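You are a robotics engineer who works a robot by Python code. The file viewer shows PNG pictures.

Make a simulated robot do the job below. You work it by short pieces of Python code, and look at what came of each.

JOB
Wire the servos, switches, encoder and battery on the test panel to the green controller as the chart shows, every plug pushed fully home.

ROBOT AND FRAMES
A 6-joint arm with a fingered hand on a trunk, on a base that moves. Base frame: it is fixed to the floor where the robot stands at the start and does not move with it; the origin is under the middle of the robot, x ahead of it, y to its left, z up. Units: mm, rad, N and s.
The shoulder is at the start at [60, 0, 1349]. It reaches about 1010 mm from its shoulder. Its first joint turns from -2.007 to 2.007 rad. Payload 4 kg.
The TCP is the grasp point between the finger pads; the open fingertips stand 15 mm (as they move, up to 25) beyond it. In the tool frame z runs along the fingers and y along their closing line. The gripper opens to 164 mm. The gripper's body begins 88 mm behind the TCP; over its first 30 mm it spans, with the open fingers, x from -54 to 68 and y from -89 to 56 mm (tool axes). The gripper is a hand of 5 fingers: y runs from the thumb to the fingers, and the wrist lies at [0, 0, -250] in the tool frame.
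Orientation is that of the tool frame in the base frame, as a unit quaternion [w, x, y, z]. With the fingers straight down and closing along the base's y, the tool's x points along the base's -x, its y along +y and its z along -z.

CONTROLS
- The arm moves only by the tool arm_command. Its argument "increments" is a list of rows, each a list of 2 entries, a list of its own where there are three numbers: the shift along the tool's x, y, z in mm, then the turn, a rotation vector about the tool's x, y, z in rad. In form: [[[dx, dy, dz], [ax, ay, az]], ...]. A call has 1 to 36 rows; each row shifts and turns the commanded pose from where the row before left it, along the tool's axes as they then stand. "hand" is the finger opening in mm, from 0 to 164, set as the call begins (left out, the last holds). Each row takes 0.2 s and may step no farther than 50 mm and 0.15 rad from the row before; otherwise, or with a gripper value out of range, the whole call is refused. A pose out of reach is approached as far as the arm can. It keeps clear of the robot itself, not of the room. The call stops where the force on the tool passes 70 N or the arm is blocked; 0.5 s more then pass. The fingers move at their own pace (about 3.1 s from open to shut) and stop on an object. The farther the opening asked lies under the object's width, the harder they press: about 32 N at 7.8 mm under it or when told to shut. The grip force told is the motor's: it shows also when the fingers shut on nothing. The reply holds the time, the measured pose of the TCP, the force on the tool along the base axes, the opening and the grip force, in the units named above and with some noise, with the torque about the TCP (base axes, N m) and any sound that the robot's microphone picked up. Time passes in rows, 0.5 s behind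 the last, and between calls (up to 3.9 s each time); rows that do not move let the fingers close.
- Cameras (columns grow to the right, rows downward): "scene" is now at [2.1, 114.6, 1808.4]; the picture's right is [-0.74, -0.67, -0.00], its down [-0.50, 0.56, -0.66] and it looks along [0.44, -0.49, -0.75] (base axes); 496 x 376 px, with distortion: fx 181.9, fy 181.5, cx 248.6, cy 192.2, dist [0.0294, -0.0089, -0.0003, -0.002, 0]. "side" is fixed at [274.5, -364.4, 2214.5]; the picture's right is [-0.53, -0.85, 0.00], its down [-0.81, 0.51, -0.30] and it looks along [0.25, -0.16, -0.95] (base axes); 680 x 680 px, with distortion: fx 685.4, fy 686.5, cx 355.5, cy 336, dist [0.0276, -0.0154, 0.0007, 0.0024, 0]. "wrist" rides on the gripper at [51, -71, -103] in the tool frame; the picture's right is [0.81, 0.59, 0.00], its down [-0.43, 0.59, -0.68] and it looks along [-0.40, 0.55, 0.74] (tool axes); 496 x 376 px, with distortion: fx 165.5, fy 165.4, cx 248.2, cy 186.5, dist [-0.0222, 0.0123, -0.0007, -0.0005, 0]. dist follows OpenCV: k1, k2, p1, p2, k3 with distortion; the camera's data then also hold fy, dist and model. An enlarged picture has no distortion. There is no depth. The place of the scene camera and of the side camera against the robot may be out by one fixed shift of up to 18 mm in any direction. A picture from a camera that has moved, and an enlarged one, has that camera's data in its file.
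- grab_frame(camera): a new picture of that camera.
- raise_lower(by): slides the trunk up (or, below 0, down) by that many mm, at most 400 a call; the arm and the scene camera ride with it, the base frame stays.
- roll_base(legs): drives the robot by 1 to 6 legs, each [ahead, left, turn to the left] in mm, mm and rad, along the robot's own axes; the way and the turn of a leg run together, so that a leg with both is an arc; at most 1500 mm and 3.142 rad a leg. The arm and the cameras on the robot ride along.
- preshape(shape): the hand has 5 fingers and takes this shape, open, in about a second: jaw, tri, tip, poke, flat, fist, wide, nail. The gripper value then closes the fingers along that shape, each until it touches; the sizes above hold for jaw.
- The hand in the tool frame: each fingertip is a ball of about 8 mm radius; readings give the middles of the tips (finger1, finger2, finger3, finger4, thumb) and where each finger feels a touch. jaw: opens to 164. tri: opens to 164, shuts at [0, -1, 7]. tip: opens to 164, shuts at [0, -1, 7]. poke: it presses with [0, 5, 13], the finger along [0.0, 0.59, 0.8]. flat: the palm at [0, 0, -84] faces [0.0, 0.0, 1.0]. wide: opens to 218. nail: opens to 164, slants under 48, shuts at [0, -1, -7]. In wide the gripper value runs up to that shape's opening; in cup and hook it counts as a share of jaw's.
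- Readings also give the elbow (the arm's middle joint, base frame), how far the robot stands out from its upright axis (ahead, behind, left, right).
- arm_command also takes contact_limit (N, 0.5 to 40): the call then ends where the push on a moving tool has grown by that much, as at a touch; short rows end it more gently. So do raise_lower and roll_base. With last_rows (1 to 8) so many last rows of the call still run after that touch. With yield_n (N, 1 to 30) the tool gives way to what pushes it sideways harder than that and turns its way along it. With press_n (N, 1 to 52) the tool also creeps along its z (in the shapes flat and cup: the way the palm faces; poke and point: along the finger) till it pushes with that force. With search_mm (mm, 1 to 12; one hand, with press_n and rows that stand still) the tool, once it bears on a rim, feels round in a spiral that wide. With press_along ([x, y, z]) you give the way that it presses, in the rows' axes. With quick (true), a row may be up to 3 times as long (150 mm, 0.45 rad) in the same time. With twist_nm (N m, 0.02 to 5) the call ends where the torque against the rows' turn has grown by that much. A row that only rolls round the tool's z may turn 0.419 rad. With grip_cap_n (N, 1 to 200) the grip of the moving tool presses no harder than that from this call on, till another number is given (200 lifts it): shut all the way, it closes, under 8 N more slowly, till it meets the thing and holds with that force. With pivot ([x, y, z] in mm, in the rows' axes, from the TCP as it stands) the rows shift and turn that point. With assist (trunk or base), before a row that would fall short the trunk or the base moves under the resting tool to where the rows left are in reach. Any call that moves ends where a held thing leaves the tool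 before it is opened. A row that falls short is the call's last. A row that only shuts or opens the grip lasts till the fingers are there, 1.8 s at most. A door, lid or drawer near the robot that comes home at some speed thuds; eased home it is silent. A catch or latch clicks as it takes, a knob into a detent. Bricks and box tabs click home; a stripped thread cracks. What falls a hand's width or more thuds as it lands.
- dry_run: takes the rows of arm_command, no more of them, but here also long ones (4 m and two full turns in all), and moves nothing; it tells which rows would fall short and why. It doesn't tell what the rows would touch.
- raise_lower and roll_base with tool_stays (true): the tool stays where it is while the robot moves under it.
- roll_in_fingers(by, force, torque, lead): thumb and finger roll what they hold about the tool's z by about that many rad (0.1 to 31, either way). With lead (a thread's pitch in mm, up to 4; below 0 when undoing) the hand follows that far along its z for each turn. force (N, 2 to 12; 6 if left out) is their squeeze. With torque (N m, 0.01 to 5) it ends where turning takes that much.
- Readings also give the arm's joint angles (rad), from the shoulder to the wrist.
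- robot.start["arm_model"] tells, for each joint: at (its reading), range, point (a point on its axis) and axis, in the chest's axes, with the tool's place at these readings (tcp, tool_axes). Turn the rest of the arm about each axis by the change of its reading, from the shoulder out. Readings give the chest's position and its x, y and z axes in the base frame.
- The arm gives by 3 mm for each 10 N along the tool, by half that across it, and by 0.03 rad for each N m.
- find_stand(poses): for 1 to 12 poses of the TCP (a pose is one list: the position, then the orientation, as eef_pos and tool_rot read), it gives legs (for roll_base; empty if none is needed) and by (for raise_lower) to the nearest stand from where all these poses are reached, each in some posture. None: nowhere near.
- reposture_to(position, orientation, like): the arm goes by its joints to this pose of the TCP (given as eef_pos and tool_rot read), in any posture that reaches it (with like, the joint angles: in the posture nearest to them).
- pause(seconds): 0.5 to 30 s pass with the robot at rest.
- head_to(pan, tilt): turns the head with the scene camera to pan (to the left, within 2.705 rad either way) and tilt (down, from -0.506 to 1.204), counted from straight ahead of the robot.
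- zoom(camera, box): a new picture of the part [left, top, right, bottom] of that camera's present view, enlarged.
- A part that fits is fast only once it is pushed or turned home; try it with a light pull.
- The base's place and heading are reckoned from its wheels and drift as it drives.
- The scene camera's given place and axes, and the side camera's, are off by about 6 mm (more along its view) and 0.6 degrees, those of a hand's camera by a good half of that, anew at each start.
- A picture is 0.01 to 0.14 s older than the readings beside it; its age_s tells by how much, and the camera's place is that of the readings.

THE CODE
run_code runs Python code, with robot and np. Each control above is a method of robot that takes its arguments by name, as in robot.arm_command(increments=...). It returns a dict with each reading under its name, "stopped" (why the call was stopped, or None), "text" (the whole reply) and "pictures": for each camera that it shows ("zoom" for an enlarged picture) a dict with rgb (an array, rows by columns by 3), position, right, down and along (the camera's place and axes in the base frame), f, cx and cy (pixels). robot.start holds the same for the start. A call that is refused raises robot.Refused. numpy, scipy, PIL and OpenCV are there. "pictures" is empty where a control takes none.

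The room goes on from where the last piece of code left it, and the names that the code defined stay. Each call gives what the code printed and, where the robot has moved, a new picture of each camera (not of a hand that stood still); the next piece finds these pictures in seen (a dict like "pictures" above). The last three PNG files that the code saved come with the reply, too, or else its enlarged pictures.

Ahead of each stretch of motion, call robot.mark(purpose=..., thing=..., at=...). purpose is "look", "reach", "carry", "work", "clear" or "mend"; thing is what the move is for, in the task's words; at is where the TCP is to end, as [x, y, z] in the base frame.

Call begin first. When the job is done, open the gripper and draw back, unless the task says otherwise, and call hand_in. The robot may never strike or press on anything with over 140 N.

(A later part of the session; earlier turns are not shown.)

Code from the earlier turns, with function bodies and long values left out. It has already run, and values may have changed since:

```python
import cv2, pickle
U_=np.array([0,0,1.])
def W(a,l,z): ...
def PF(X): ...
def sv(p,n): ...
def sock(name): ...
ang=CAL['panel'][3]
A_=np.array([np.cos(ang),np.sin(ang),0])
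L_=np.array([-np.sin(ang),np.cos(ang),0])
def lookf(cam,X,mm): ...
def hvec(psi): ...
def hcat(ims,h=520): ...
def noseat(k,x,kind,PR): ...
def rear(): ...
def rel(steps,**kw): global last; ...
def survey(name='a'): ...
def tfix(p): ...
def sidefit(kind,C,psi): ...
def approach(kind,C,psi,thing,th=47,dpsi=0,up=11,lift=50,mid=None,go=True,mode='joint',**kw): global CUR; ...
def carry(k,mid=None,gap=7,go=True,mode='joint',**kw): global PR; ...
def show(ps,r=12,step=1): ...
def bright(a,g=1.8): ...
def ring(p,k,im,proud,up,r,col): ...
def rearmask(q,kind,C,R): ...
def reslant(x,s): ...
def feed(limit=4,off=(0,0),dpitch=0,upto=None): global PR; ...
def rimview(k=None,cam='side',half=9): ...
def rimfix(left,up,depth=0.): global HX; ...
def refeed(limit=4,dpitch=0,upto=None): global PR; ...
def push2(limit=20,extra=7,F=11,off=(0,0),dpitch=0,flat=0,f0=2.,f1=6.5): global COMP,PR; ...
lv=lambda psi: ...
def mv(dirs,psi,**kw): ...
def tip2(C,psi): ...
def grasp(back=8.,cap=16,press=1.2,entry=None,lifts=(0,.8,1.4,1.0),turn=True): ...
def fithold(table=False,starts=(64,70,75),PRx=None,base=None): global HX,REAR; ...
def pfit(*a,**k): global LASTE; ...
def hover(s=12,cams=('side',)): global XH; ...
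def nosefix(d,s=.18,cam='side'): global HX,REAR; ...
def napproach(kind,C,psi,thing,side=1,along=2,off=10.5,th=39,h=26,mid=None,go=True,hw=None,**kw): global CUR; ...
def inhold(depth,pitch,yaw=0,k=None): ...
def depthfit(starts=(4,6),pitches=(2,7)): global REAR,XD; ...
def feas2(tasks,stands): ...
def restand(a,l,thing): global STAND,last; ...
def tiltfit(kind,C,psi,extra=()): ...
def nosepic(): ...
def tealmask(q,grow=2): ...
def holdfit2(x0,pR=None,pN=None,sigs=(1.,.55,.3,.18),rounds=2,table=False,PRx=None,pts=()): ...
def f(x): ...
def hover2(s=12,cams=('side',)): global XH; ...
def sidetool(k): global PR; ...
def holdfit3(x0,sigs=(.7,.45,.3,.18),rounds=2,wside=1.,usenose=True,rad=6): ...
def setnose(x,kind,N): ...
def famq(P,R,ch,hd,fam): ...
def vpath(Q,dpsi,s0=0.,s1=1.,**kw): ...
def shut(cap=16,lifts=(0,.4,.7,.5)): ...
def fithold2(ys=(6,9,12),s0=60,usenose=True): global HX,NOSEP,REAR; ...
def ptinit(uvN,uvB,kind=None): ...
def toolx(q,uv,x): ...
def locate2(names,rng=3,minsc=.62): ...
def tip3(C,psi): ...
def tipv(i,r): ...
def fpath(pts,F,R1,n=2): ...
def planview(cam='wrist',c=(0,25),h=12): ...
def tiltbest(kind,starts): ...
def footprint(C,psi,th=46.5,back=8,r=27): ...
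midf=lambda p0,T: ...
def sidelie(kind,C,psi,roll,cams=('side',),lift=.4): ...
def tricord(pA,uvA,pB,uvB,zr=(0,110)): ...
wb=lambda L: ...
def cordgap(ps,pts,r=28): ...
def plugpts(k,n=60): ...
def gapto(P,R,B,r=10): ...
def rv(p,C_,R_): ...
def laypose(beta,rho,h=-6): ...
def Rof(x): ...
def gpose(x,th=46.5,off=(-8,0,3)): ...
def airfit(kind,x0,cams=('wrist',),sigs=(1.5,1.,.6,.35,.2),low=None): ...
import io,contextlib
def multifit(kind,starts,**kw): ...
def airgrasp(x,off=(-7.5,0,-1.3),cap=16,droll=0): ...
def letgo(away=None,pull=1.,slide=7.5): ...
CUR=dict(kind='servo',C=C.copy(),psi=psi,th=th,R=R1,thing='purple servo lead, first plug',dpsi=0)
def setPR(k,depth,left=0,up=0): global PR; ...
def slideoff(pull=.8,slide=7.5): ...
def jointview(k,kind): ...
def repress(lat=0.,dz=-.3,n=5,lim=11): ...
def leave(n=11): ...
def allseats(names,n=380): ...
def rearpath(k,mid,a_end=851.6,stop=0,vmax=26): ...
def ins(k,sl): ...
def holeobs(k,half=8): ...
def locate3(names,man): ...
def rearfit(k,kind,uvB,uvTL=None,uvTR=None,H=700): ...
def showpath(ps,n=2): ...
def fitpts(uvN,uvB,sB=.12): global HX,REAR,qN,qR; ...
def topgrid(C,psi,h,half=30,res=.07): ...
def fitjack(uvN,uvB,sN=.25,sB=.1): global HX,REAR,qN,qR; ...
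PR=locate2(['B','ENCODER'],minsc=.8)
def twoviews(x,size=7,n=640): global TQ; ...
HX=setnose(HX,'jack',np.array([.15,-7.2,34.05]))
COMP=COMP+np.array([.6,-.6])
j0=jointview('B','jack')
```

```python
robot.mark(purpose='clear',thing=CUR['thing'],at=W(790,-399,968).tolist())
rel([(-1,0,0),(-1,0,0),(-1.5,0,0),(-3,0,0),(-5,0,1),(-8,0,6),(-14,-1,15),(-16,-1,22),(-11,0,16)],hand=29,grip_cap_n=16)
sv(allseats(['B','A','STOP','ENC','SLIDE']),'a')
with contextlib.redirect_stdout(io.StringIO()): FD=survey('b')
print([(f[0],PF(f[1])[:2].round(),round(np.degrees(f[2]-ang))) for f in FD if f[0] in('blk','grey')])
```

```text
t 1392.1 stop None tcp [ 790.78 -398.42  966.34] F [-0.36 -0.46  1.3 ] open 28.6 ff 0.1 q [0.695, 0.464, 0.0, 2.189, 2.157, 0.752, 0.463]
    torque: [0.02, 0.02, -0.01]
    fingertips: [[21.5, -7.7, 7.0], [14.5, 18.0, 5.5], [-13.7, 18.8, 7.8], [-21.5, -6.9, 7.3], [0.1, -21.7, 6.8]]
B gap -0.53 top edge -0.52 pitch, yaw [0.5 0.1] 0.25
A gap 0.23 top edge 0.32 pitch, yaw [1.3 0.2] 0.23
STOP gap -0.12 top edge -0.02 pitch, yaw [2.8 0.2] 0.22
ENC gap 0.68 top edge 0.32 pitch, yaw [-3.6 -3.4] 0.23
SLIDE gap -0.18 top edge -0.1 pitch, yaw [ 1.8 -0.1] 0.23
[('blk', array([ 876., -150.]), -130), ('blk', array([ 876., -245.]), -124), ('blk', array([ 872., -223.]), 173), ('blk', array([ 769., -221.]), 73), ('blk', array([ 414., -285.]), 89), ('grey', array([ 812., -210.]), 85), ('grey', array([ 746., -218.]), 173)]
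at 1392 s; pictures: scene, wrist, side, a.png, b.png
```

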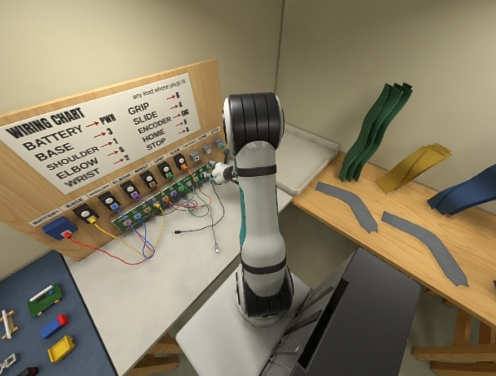

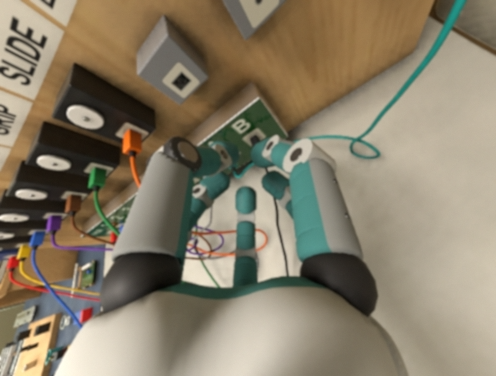

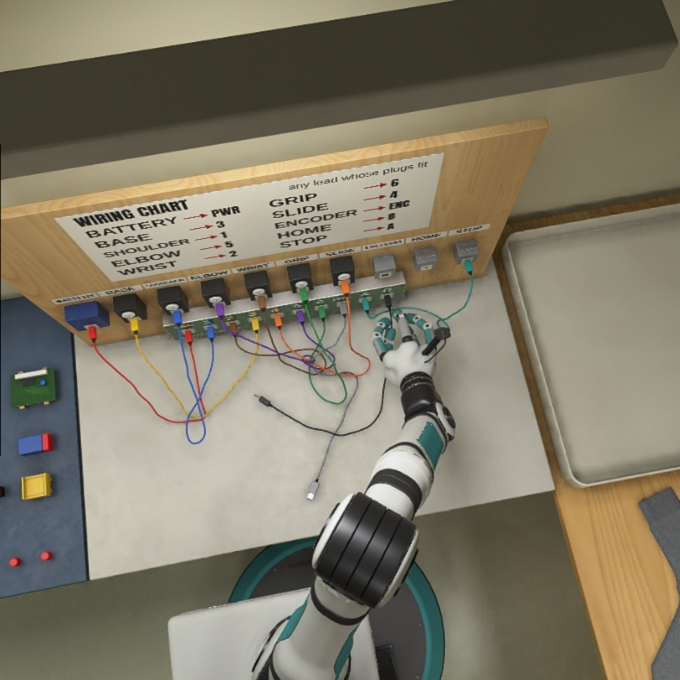

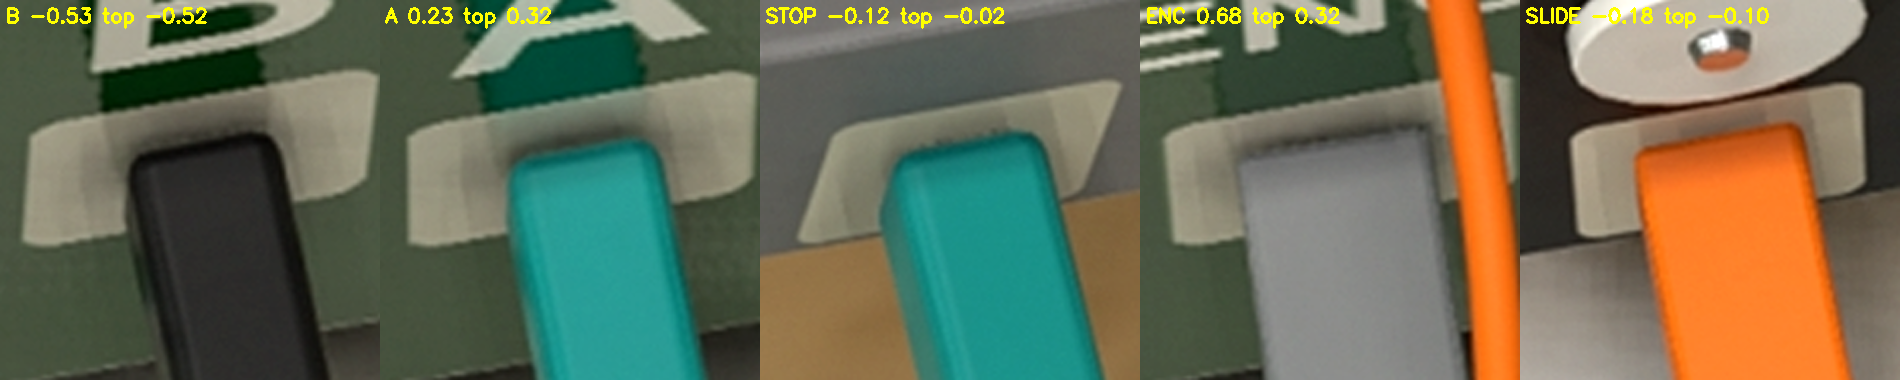

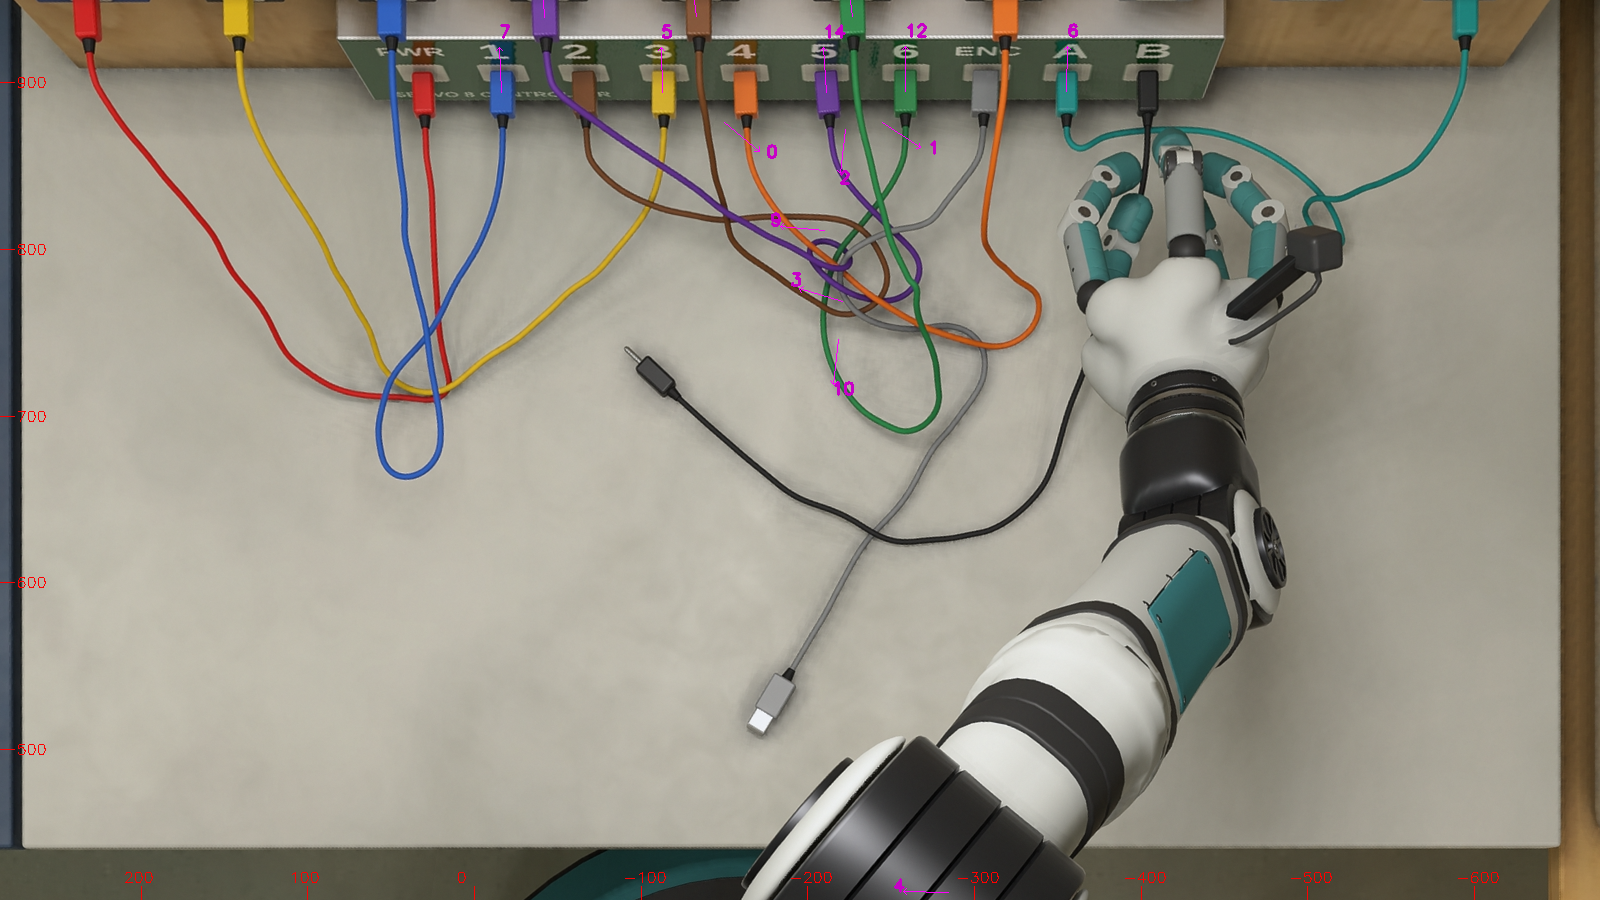

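```python
sv(hcat([bright(lookf('side',sock('B')-40*A_,45)['rgb'],1.2),bright(lookf('wrist',sock('B')-30*A_,50)['rgb'],1.3)],700),'a')
C,psi,im=sidefit('jack',W(726,-109,825.5),ang+np.radians(46));print(PF(C),np.degrees(psi-ang))
sv(hcat([im,bright(lookf('side',C,22)['rgb'],1.4),bright(lookf('scene',C,25)['rgb'],1.4)],500),'b')
```

```text
side fit [ 724.74 -108.37  825.5 ] 45.9 [(6993, 0.151)]
[ 724.74 -108.37  825.5 ] 45.85307917482118
at 1392 s; pictures: a.png, b.png
```

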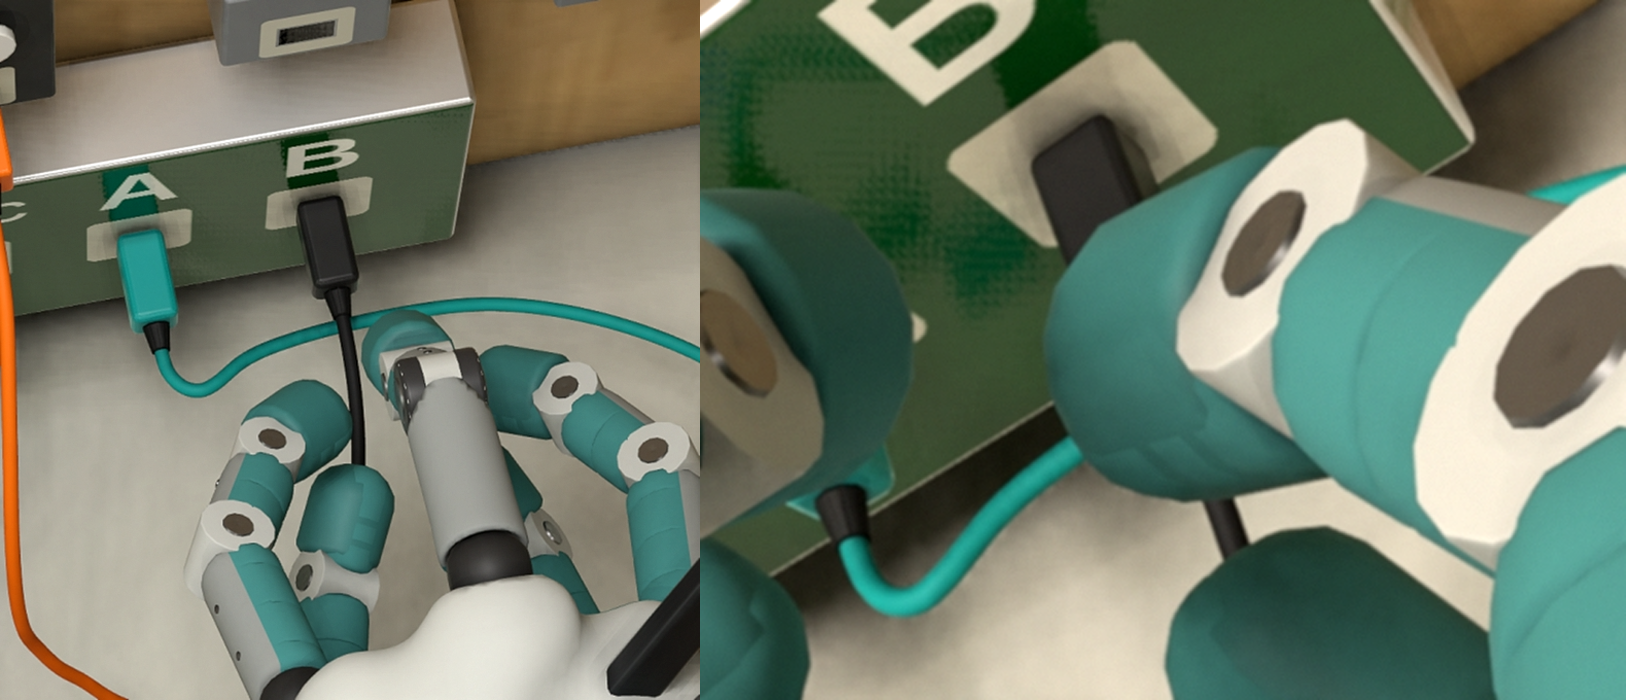

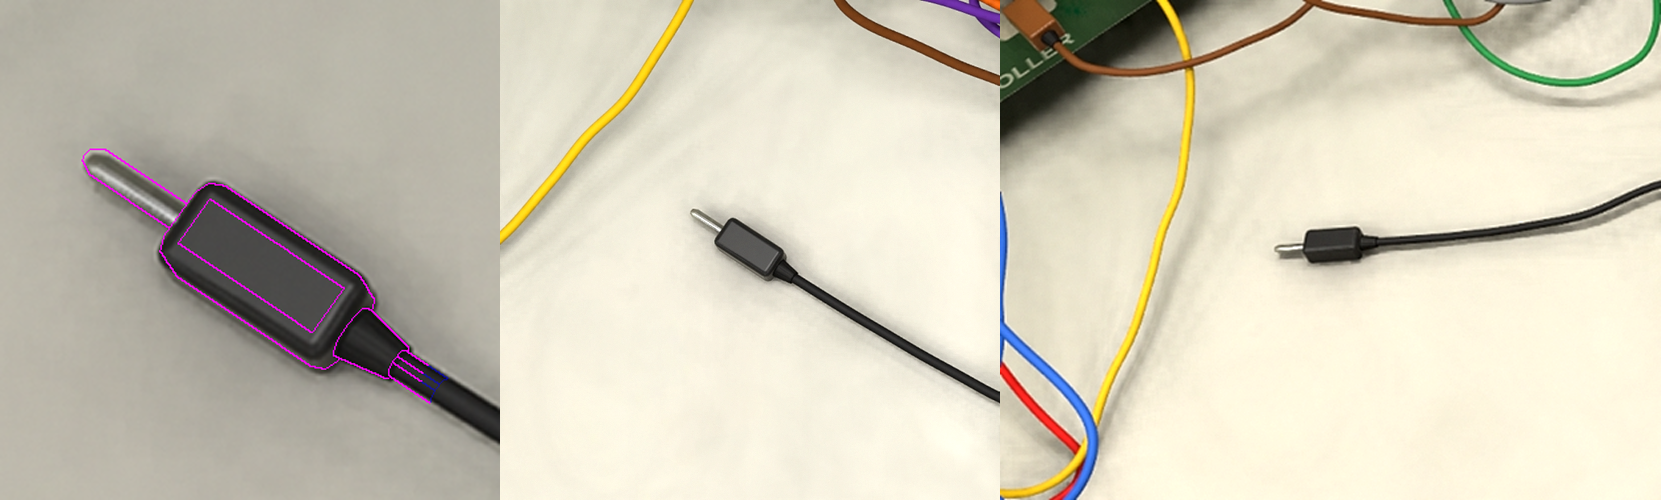

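```python
ORG=[W(850,-309,1008),W(825,-307,995),W(800,-302,950),W(780,-305,890),W(765,-335,850),W(742,-320,825)]
GRN=[W(850,-229,1008),W(820,-232,995),W(780,-245,950),W(740,-265,900),W(700,-277,870),W(683,-258,855),W(710,-220,840),W(760,-212,825)]
ps=approach('jack',C,psi,'black lead, second plug',th=46.5,fam='+',mid=[W(690,-390,1030),W(660,-170,990)],s0=.05,s1=.85,go=False);showpath(ps,2)
print(cordgap(ps,ORG),cordgap(ps,GRN))
```

```text
plan: 15 rows, margin 0.06 (end 0.24), max dq 0.02, table 9.7 (mid 51.2), panel 64.3, pitch -3..12, q end [0.3  0.53 0.   2.32 1.76 0.72 0.39]
every row is in reach
[ 786. -398.  971.] wrist [ 565. -398. 1087.] head 0 slant 62
[ 751. -381.  996.] wrist [ 531. -385. 1114.] head 1 slant 62
[ 715. -328. 1009.] wrist [ 502. -354. 1137.] head 7 slant 59
[ 698. -264.  998.] wrist [ 501. -325. 1140.] head 17 slant 55
[ 694. -204.  970.] wrist [ 525. -300. 1128.] head 30 slant 51
[ 701. -153.  929.] wrist [ 567. -278. 1099.] head 43 slant 47
[ 717. -118.  880.] wrist [ 590. -248. 1052.] head 46 slant 46
[ 725. -109.  859.] wrist [ 598. -239. 1031.] head 46 slant 46
[ 49.  57.  67.  76.  87.  90.  90.  96. 101. 108. 111. 121. 127. 127. 126.] [ 98. 103. 103.  98.  89.  81.  76.  66.  61.  59.  58.  51.  37.  32.  32.]
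at 1392 s; pictures: scene, wrist, side
```

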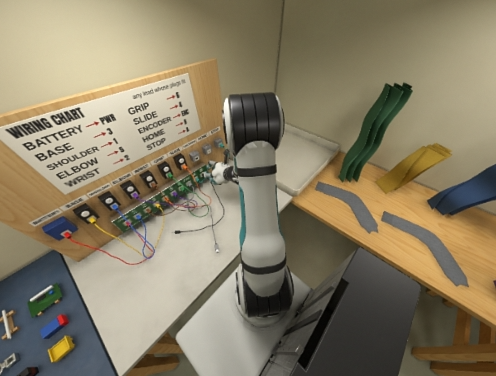

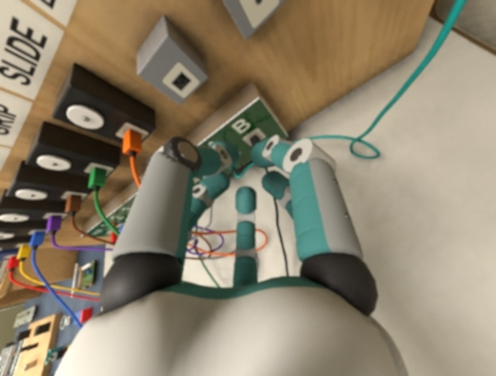

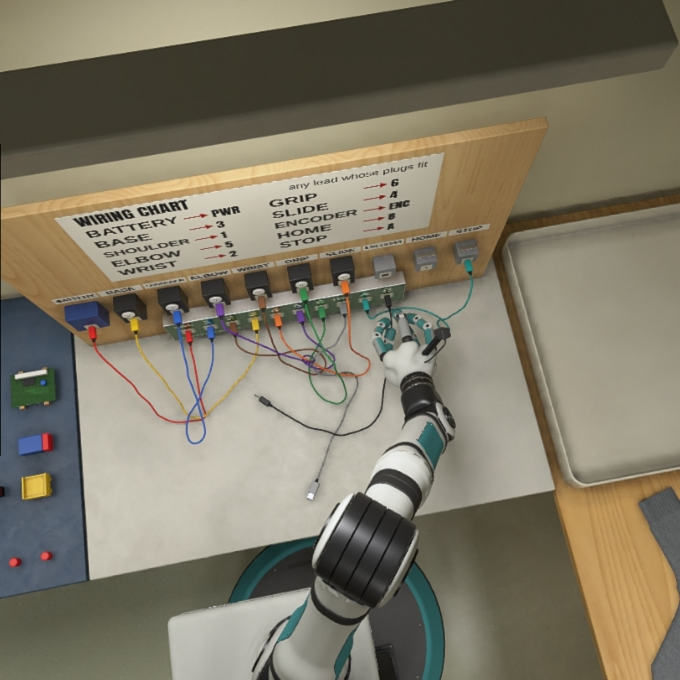

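```python
ps=approach('jack',C,psi,'black lead, second plug',th=46.5,fam='+',mid=[W(712,-390,1030),W(680,-170,990)],s0=.05,s1=.85,go=True)
im,px=topgrid(C,psi,11.2)
cv2.rectangle(im,px(-4.3,-10.6),px(4.3,10.6),(255,0,255),1);cv2.drawMarker(im,px(0,0),(255,0,255))
im2,px=topgrid(C,psi,5.7)
cv2.rectangle(im2,px(-1.65,-26),px(1.65,-12),(255,0,255),1);cv2.drawMarker(im2,px(0,18.6),(255,0,255))
sv(np.hstack([im,im2]),'a')
```

```text
plan: 14 rows, margin 0.11 (end 0.24), max dq 0.02, table 9.7 (mid 51.2), panel 64.3, pitch -3..12, q end [0.3  0.53 0.   2.32 1.76 0.72 0.39]
every row is in reach
t 1395.4 stop None tcp [ 724.74 -109.11  859.3 ] F [0.06 0.13 0.5 ] open 34.5 ff 0.0 q [0.297, 0.536, 0.0, 2.323, 1.773, 0.721, 0.377]
    torque: [-0.04, 0.0, 0.0]
    fingertips: [[23.8, -7.8, 7.2], [14.8, 20.8, 6.7], [-15.1, 21.0, 7.1], [-24.1, -7.7, 6.9], [-0.5, -25.0, 6.8]]
plug [ 723.56 -107.89  825.5 ] 48.9 [(5161, 0.138)]
f2 [-10.32 -15.98  14.08] f3 [-8.42 13.85 13.57] pinch [-7.72 -1.31 15.45]
at 1395 s; pictures: scene, wrist, side, a.png
```

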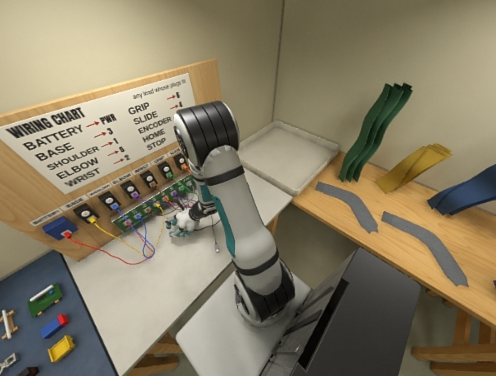

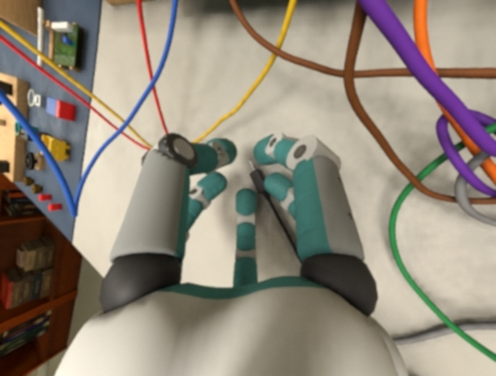

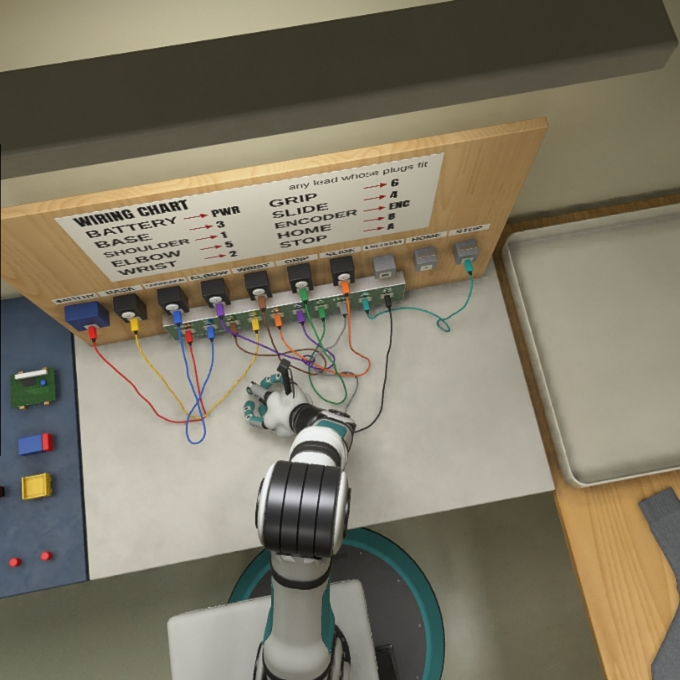

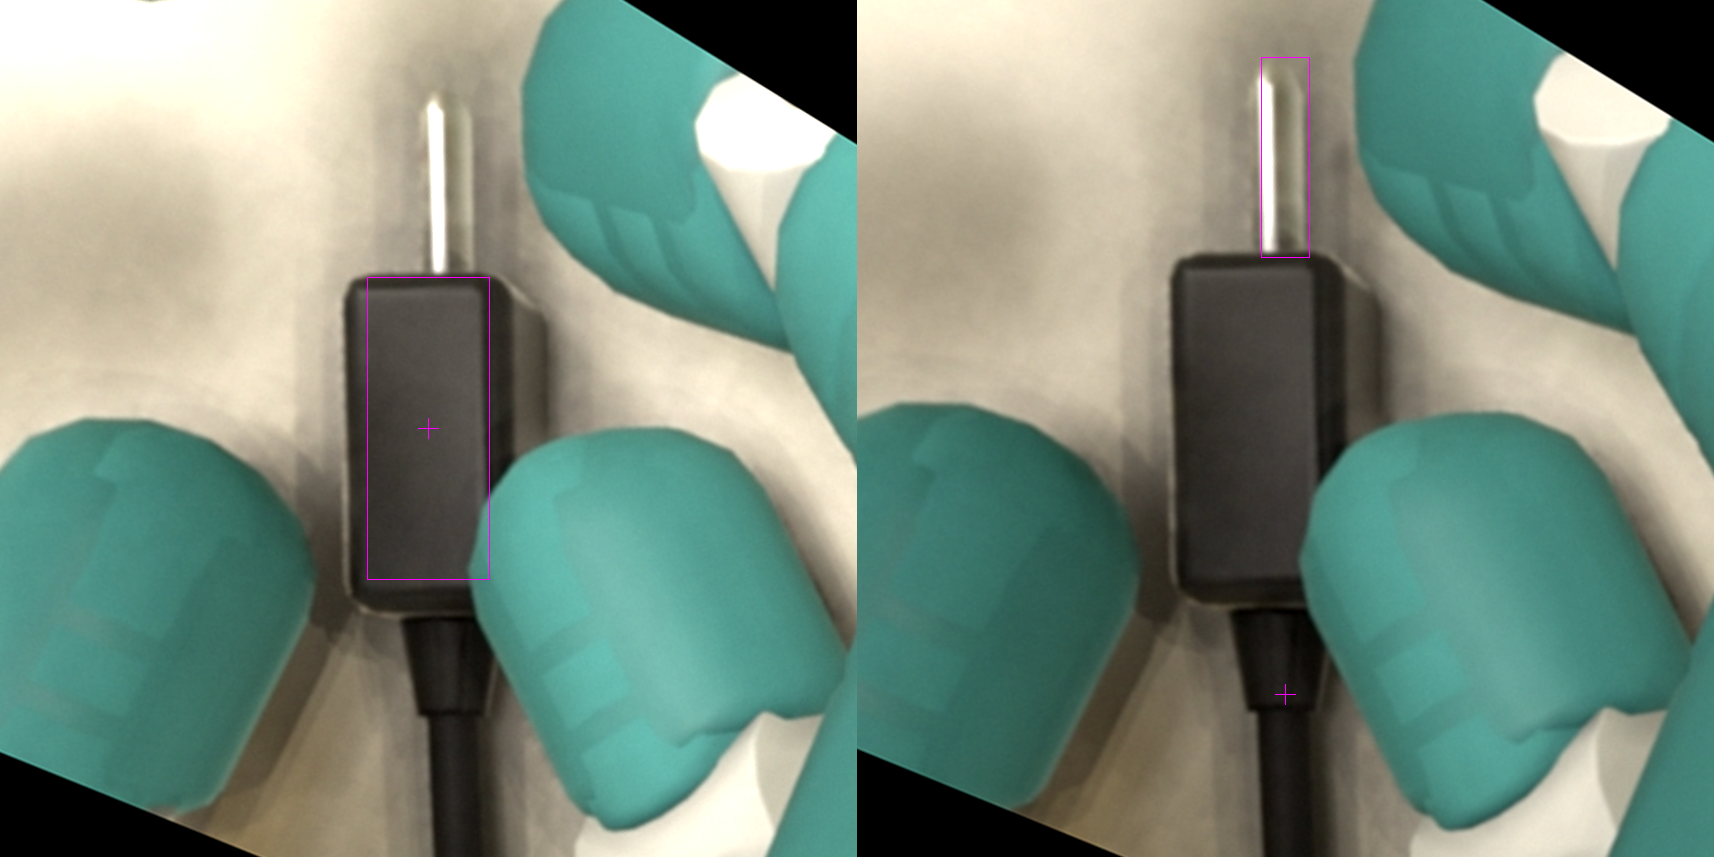

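```python
Cb=C-.66*hvec(psi)+.35*lv(psi);CUR.update(C=Cb,psi=psi+np.radians(.4))
grasp(back=7.7,cap=16,press=.7,lifts=(0,.4,.7,.5))
sv(hcat([bright(rear()['rgb'],1.3),nosepic()],600),'a')
```

```text
t 1396.2 stop None tcp [ 723.21 -107.73  848.39] F [-0.98  0.05  1.2 ] open 34.5 ff 0.2 q [0.298, 0.569, 0.0, 2.316, 1.803, 0.728, 0.339]
    torque: [-0.03, 0.01, -0.01]
    fingertips: [[23.8, -7.8, 7.2], [15.1, 19.4, 6.1], [-15.3, 20.3, 5.6], [-24.1, -7.7, 6.9], [-0.5, -25.0, 6.8]]
    touch: [-, [13.5, 27.7, 10.9], [-15.1, 27.2, 12.2], -, -]
t 1401.9 stop None tcp [ 723.47 -107.94  848.77] F [-0.4   0.49  0.1 ] open 14.5 ff 15.9 q [0.298, 0.567, 0.0, 2.316, 1.799, 0.726, 0.342]
    torque: [0.01, 0.02, 0.01]
    fingertips: [[8.0, -1.5, 2.6], [11.8, 8.1, 5.8], [-11.1, 7.9, 5.5], [-7.8, -1.5, 3.8], [0.3, -9.3, 4.0]]
    touch: [-, [8.1, 6.6, 5.1], [-6.5, 5.7, 5.5], -, -]
pinch height 10.630453915163798
at 1404 s; pictures: scene, wrist, side, a.png
```

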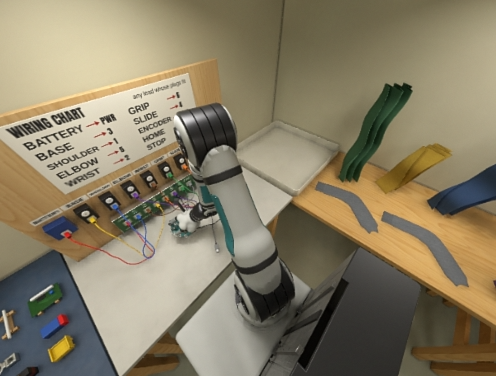

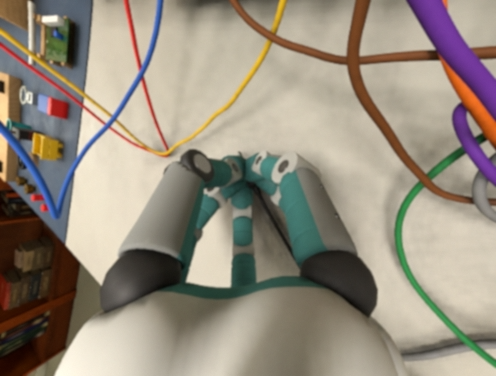

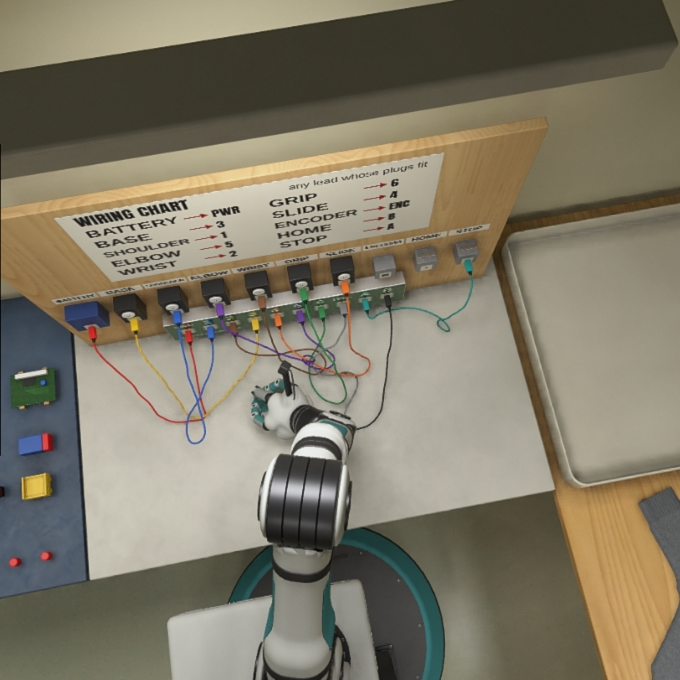

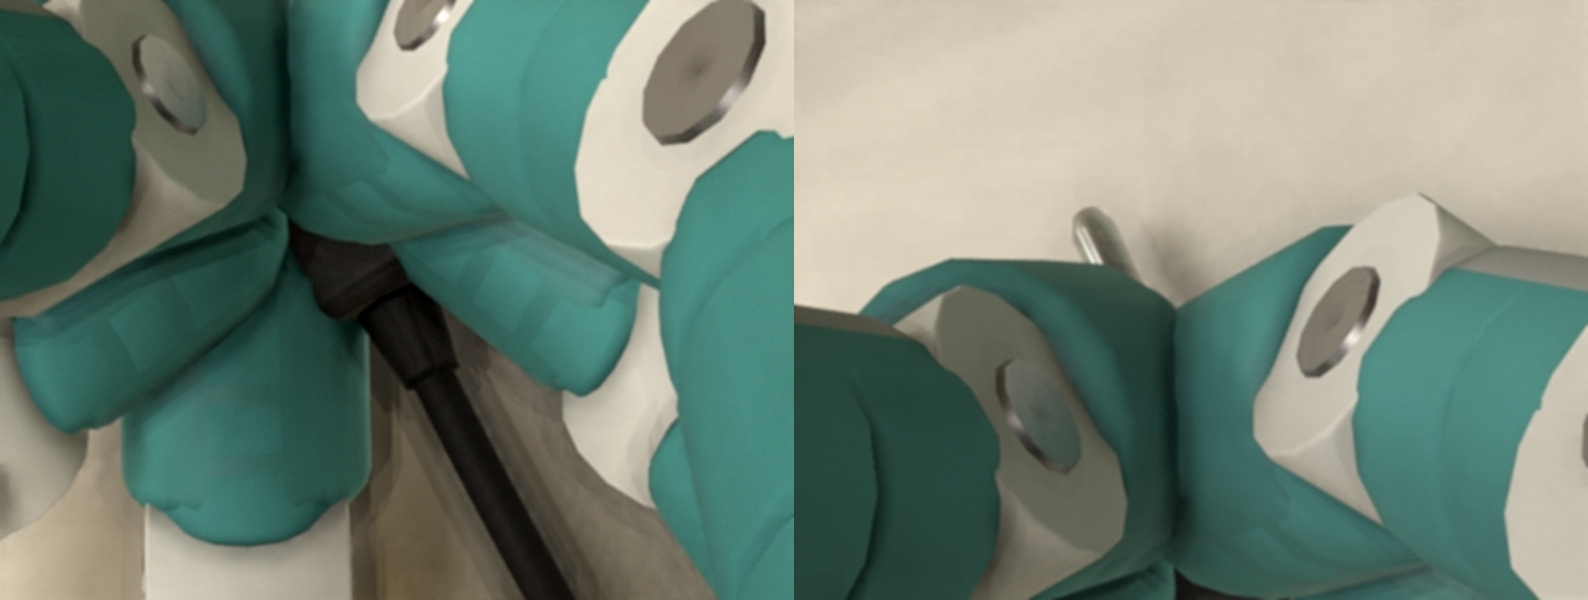

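```python
x0=fitjack([1090-794,223],[432,372])
HX=(HX+x0)/2;HX[3]=0;H0=HX.copy();print(np.degrees(HX[3:]))
ps=carry('HOME',mid=lambda p0,T:[p0+W(-45,-25,110)-W(0,0,0),W(640,-330,1020),T-150*A_-25*L_+15*U_],gap=9,s0=.05,s1=.85,fam='+',go=False);showpath(ps,2)
print(cordgap(ps,ORG,14),cordgap(ps,GRN,14))
```

```text
init [-0.01  5.63 12.67] [-0.   48.92  1.88] [ -0.86 -11.45  32.25] [ 0.11 -0.28  0.02  0.23 -0.22 -0.    0.82]
hold [1.07 3.63 9.85] roll,slant,yaw [ 0.59 54.88  4.7 ] nose [ -1.06 -11.28  31.05] priors [ 2.87 -0.37  2.76 -1.2   0.22] [(3217, 0.124), (1153, 0.096)] low 12.72 sd [0.09 0.14 0.19] [1.44 0.29 0.15]
[ 0.   51.9   3.29]
plan: 18 rows, margin 0.04 (end 0.70), max dq 0.02, table 3.9 (mid 45.6), panel 16.6, pitch -3..2, q end [0.69 0.46 0.   1.87 1.54 0.49 1.18]
every row is in reach
[ 721. -110.  855.] wrist [ 593. -240. 1026.] head 45 slant 47
[ 705. -131.  896.] wrist [ 568. -252. 1066.] head 42 slant 47
[ 688. -180.  942.] wrist [ 529. -276. 1109.] head 31 slant 48
[ 680. -240.  976.] wrist [ 502. -304. 1140.] head 20 slant 49
[ 682. -305. 1002.] wrist [ 493. -338. 1162.] head 10 slant 50
[ 695. -371. 1019.] wrist [ 502. -379. 1177.] head 2 slant 51
[ 727. -431. 1027.] wrist [ 533. -423. 1184.] head -2 slant 51
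[ 786. -467. 1026.] wrist [ 589. -456. 1180.] head -3 slant 52
[ 834. -469. 1022.] wrist [ 637. -458. 1176.] head -3 slant 52
[127. 129. 126. 118. 114. 111. 107. 107. 110. 114. 120. 126. 128. 130. 127. 120. 112. 109.] [ 33.  37.  50.  63.  67.  68.  75.  88. 101. 118. 137. 155. 174. 186. 189. 186. 183. 181.]
at 1408 s; pictures: scene, wrist, side, a.png
```

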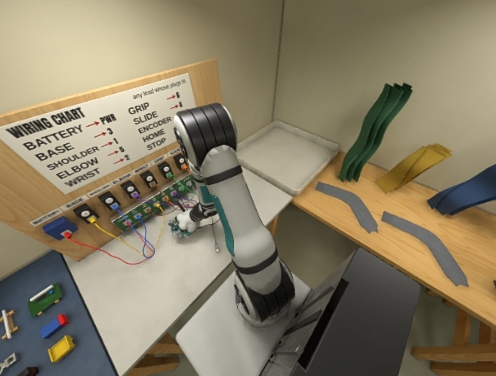

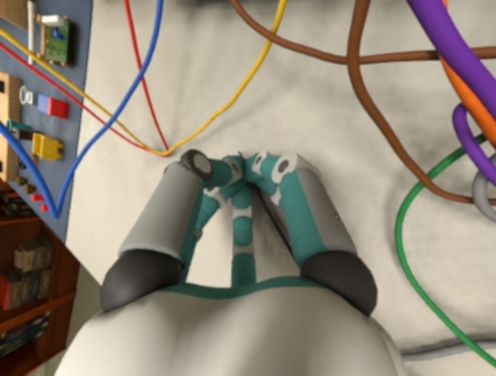

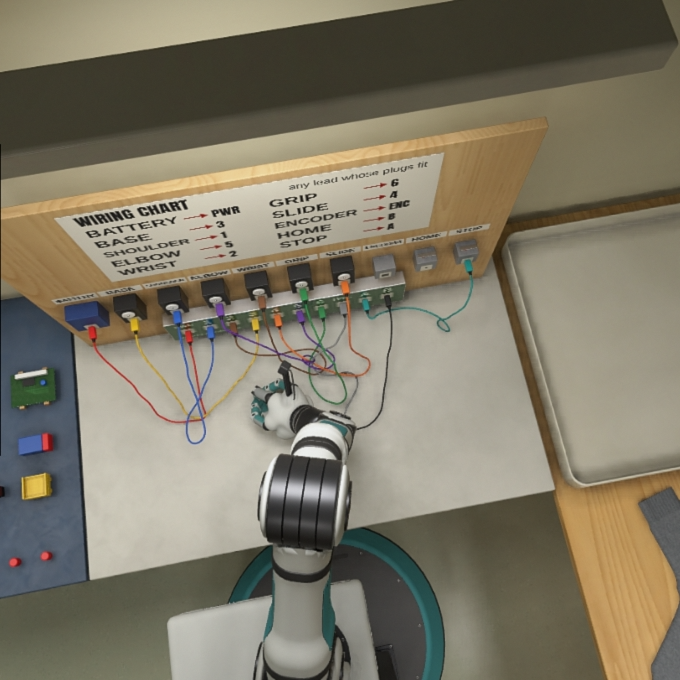

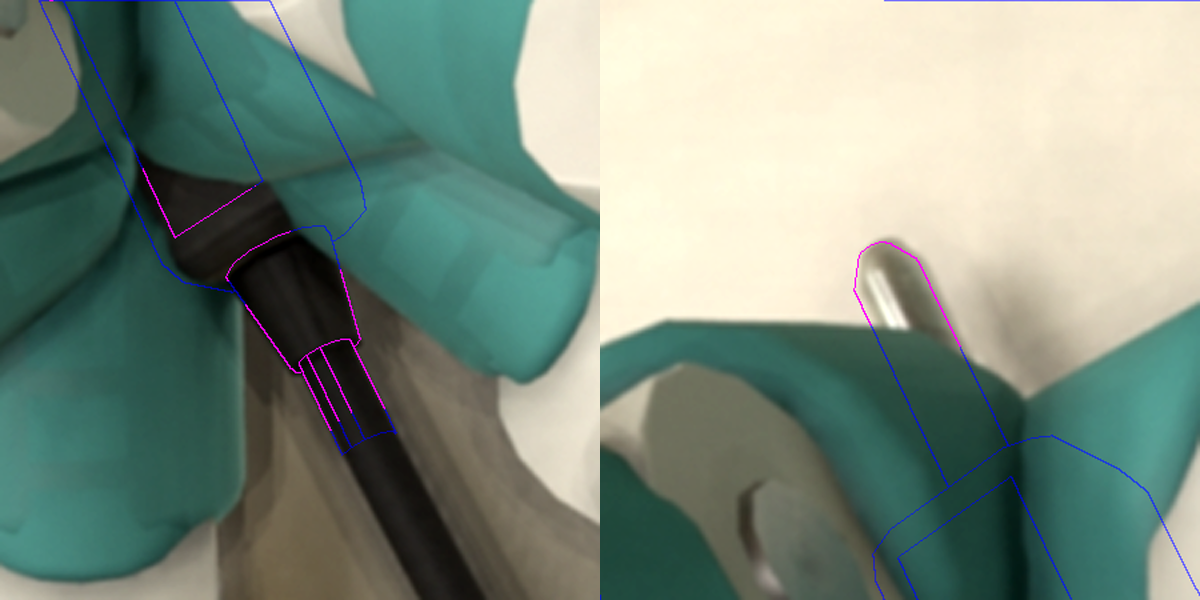

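```python
HX=x0.copy();HX[3]=0
ps=carry('HOME',mid=lambda p0,T:[p0+W(-20,-25,115)-W(0,0,0),W(680,-330,1025),T-140*A_-25*L_+15*U_],gap=9,s0=.05,s1=.85,fam='+',go=True)
sv(hcat([bright(rear()['rgb'],1.3),nosepic()],600),'a')
sv(bright(lookf('side',sock('HOME')-10*A_,18)['rgb'],1.2),'b')
```

```text
plan: 18 rows, margin 0.11 (end 0.74), max dq 0.02, table 3.9 (mid 47.2), panel 15.3, pitch -3..-1, q end [0.69 0.46 0.   1.83 1.35 0.49 1.35]
every row is in reach
t 1414.7 stop None tcp [ 844.13 -469.22 1023.91] F [-0.21 -0.29  0.4 ] open 14.5 ff 16.1 q [0.684, 0.464, 0.0, 1.813, 1.321, 0.494, 1.379]
    torque: [0.01, 0.02, 0.03]
    fingertips: [[8.0, -1.5, 2.6], [11.8, 8.1, 5.8], [-11.1, 7.9, 5.5], [-7.8, -1.5, 3.8], [0.3, -9.3, 4.0]]
    touch: [-, [8.5, 5.6, 5.2], [-6.9, 5.7, 4.5], -, -]
located by ['HOME'] shift [-0.35 -0.08 -0.2 ] turn mrad [ 0.01  0.05 -0.01] sd [0.56 0.21 0.88] chi 0.03
nose in, left, up [-6.08 -0.1   0.55] yaw, pitch [ 0.36 -0.27]
at 1420 s; pictures: scene, wrist, side, a.png, b.png
```

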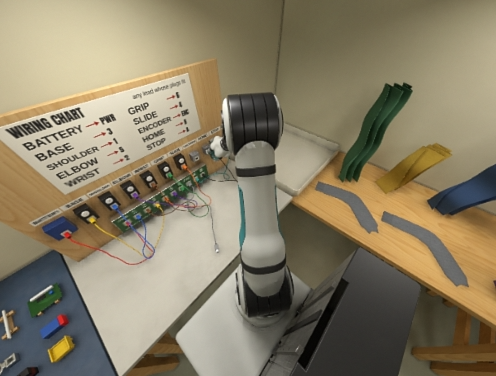

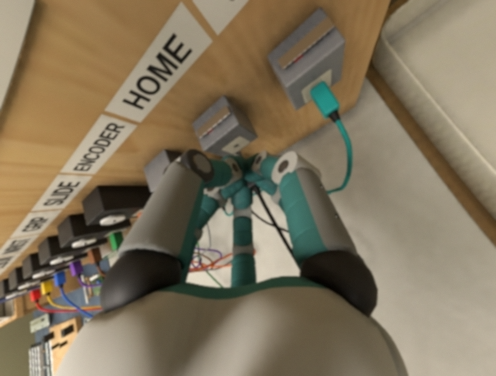

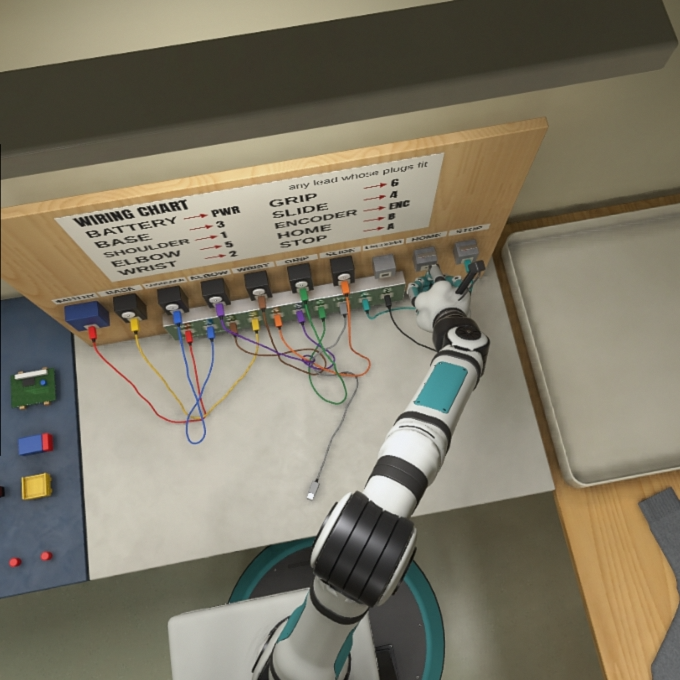

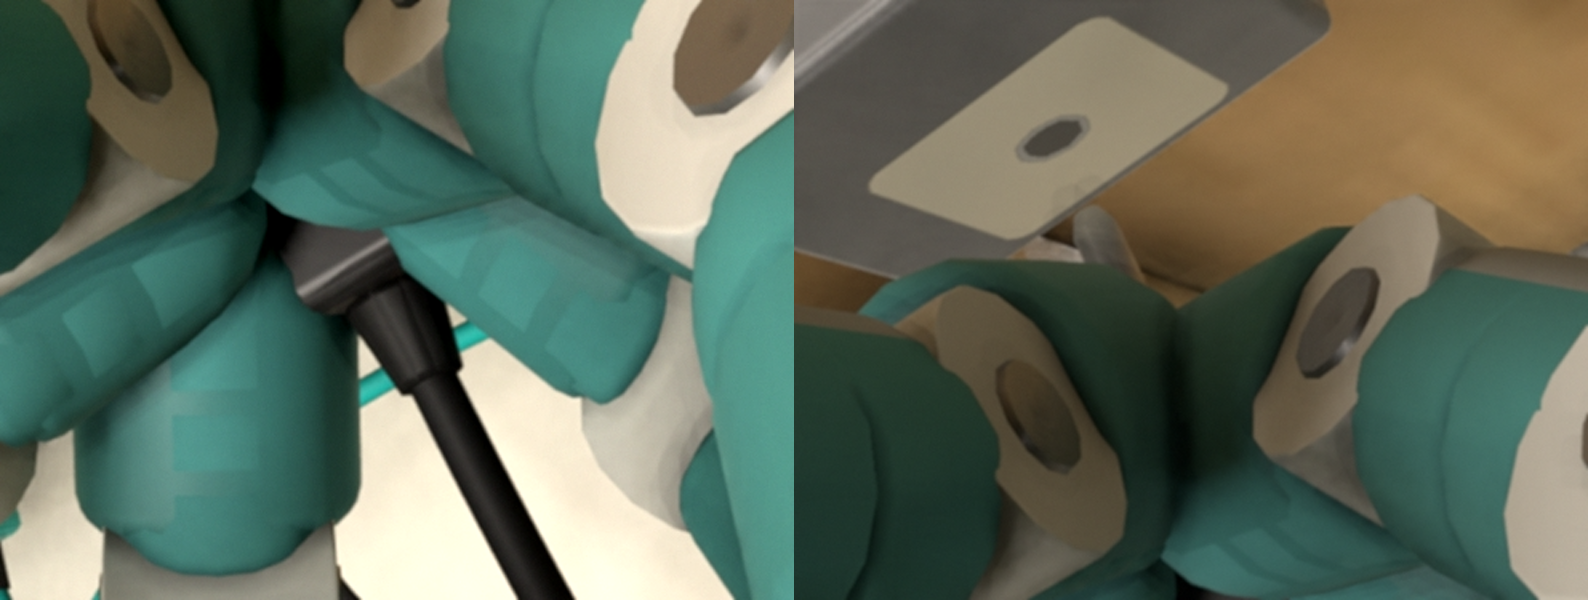

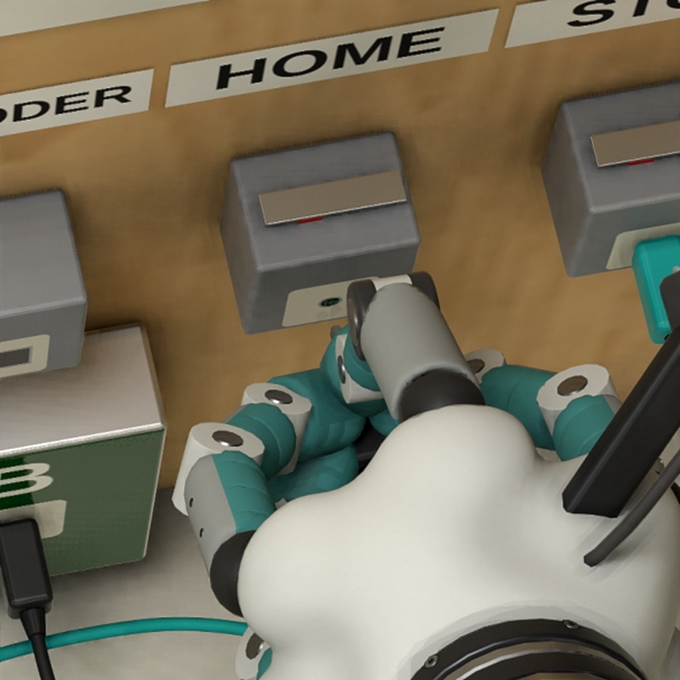

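```python
x0=fitjack([1092-794,221],[432,378]);x1=HX.copy()
HX=x0.copy();HX[3]=0
qS=sidetool('HOME');qN=tfix(nosepic())
sv(np.hstack(twoviews(HX)),'b');noseat('HOME',HX,'jack',PR)
```

```text
init [ 0.02  5.79 12.72] [ 0.   48.08  1.32] [ -0.58 -11.57  32.06] [ 0.07 -0.2   0.02  0.15 -0.16  0.    0.57]
hold [-0.25  6.17 13.1 ] roll,slant,yaw [ 0.61 49.66  1.99] nose [ -1.15 -10.65  32.9 ] priors [-0.43  0.7   1.71 -0.46  0.27] [(3293, 0.351), (1642, 0.233)] low 185.13 sd [0.09 0.12 0.15] [1.38 0.43 0.23]
wrist tie 0.96 [-0.01  0.   -0.01]
side tie 0.43 [ 0.08  1.17 -0.18]
tip at [330.63 343.76] (320, 320, 3) per mm up [-14.4   -5.47] left [-22.6   15.67] ahead [-11.63 -24.76]
tip at [325.03 345.09] (320, 320, 3) per mm up [  2.66 -10.94] left [-27.97   4.88] ahead [ -6.03 -26.09]
nose in, left, up [-6.17 -0.38  0.77] yaw, pitch [-0.2   0.57]
at 1425 s; pictures: a.png, b.png
```

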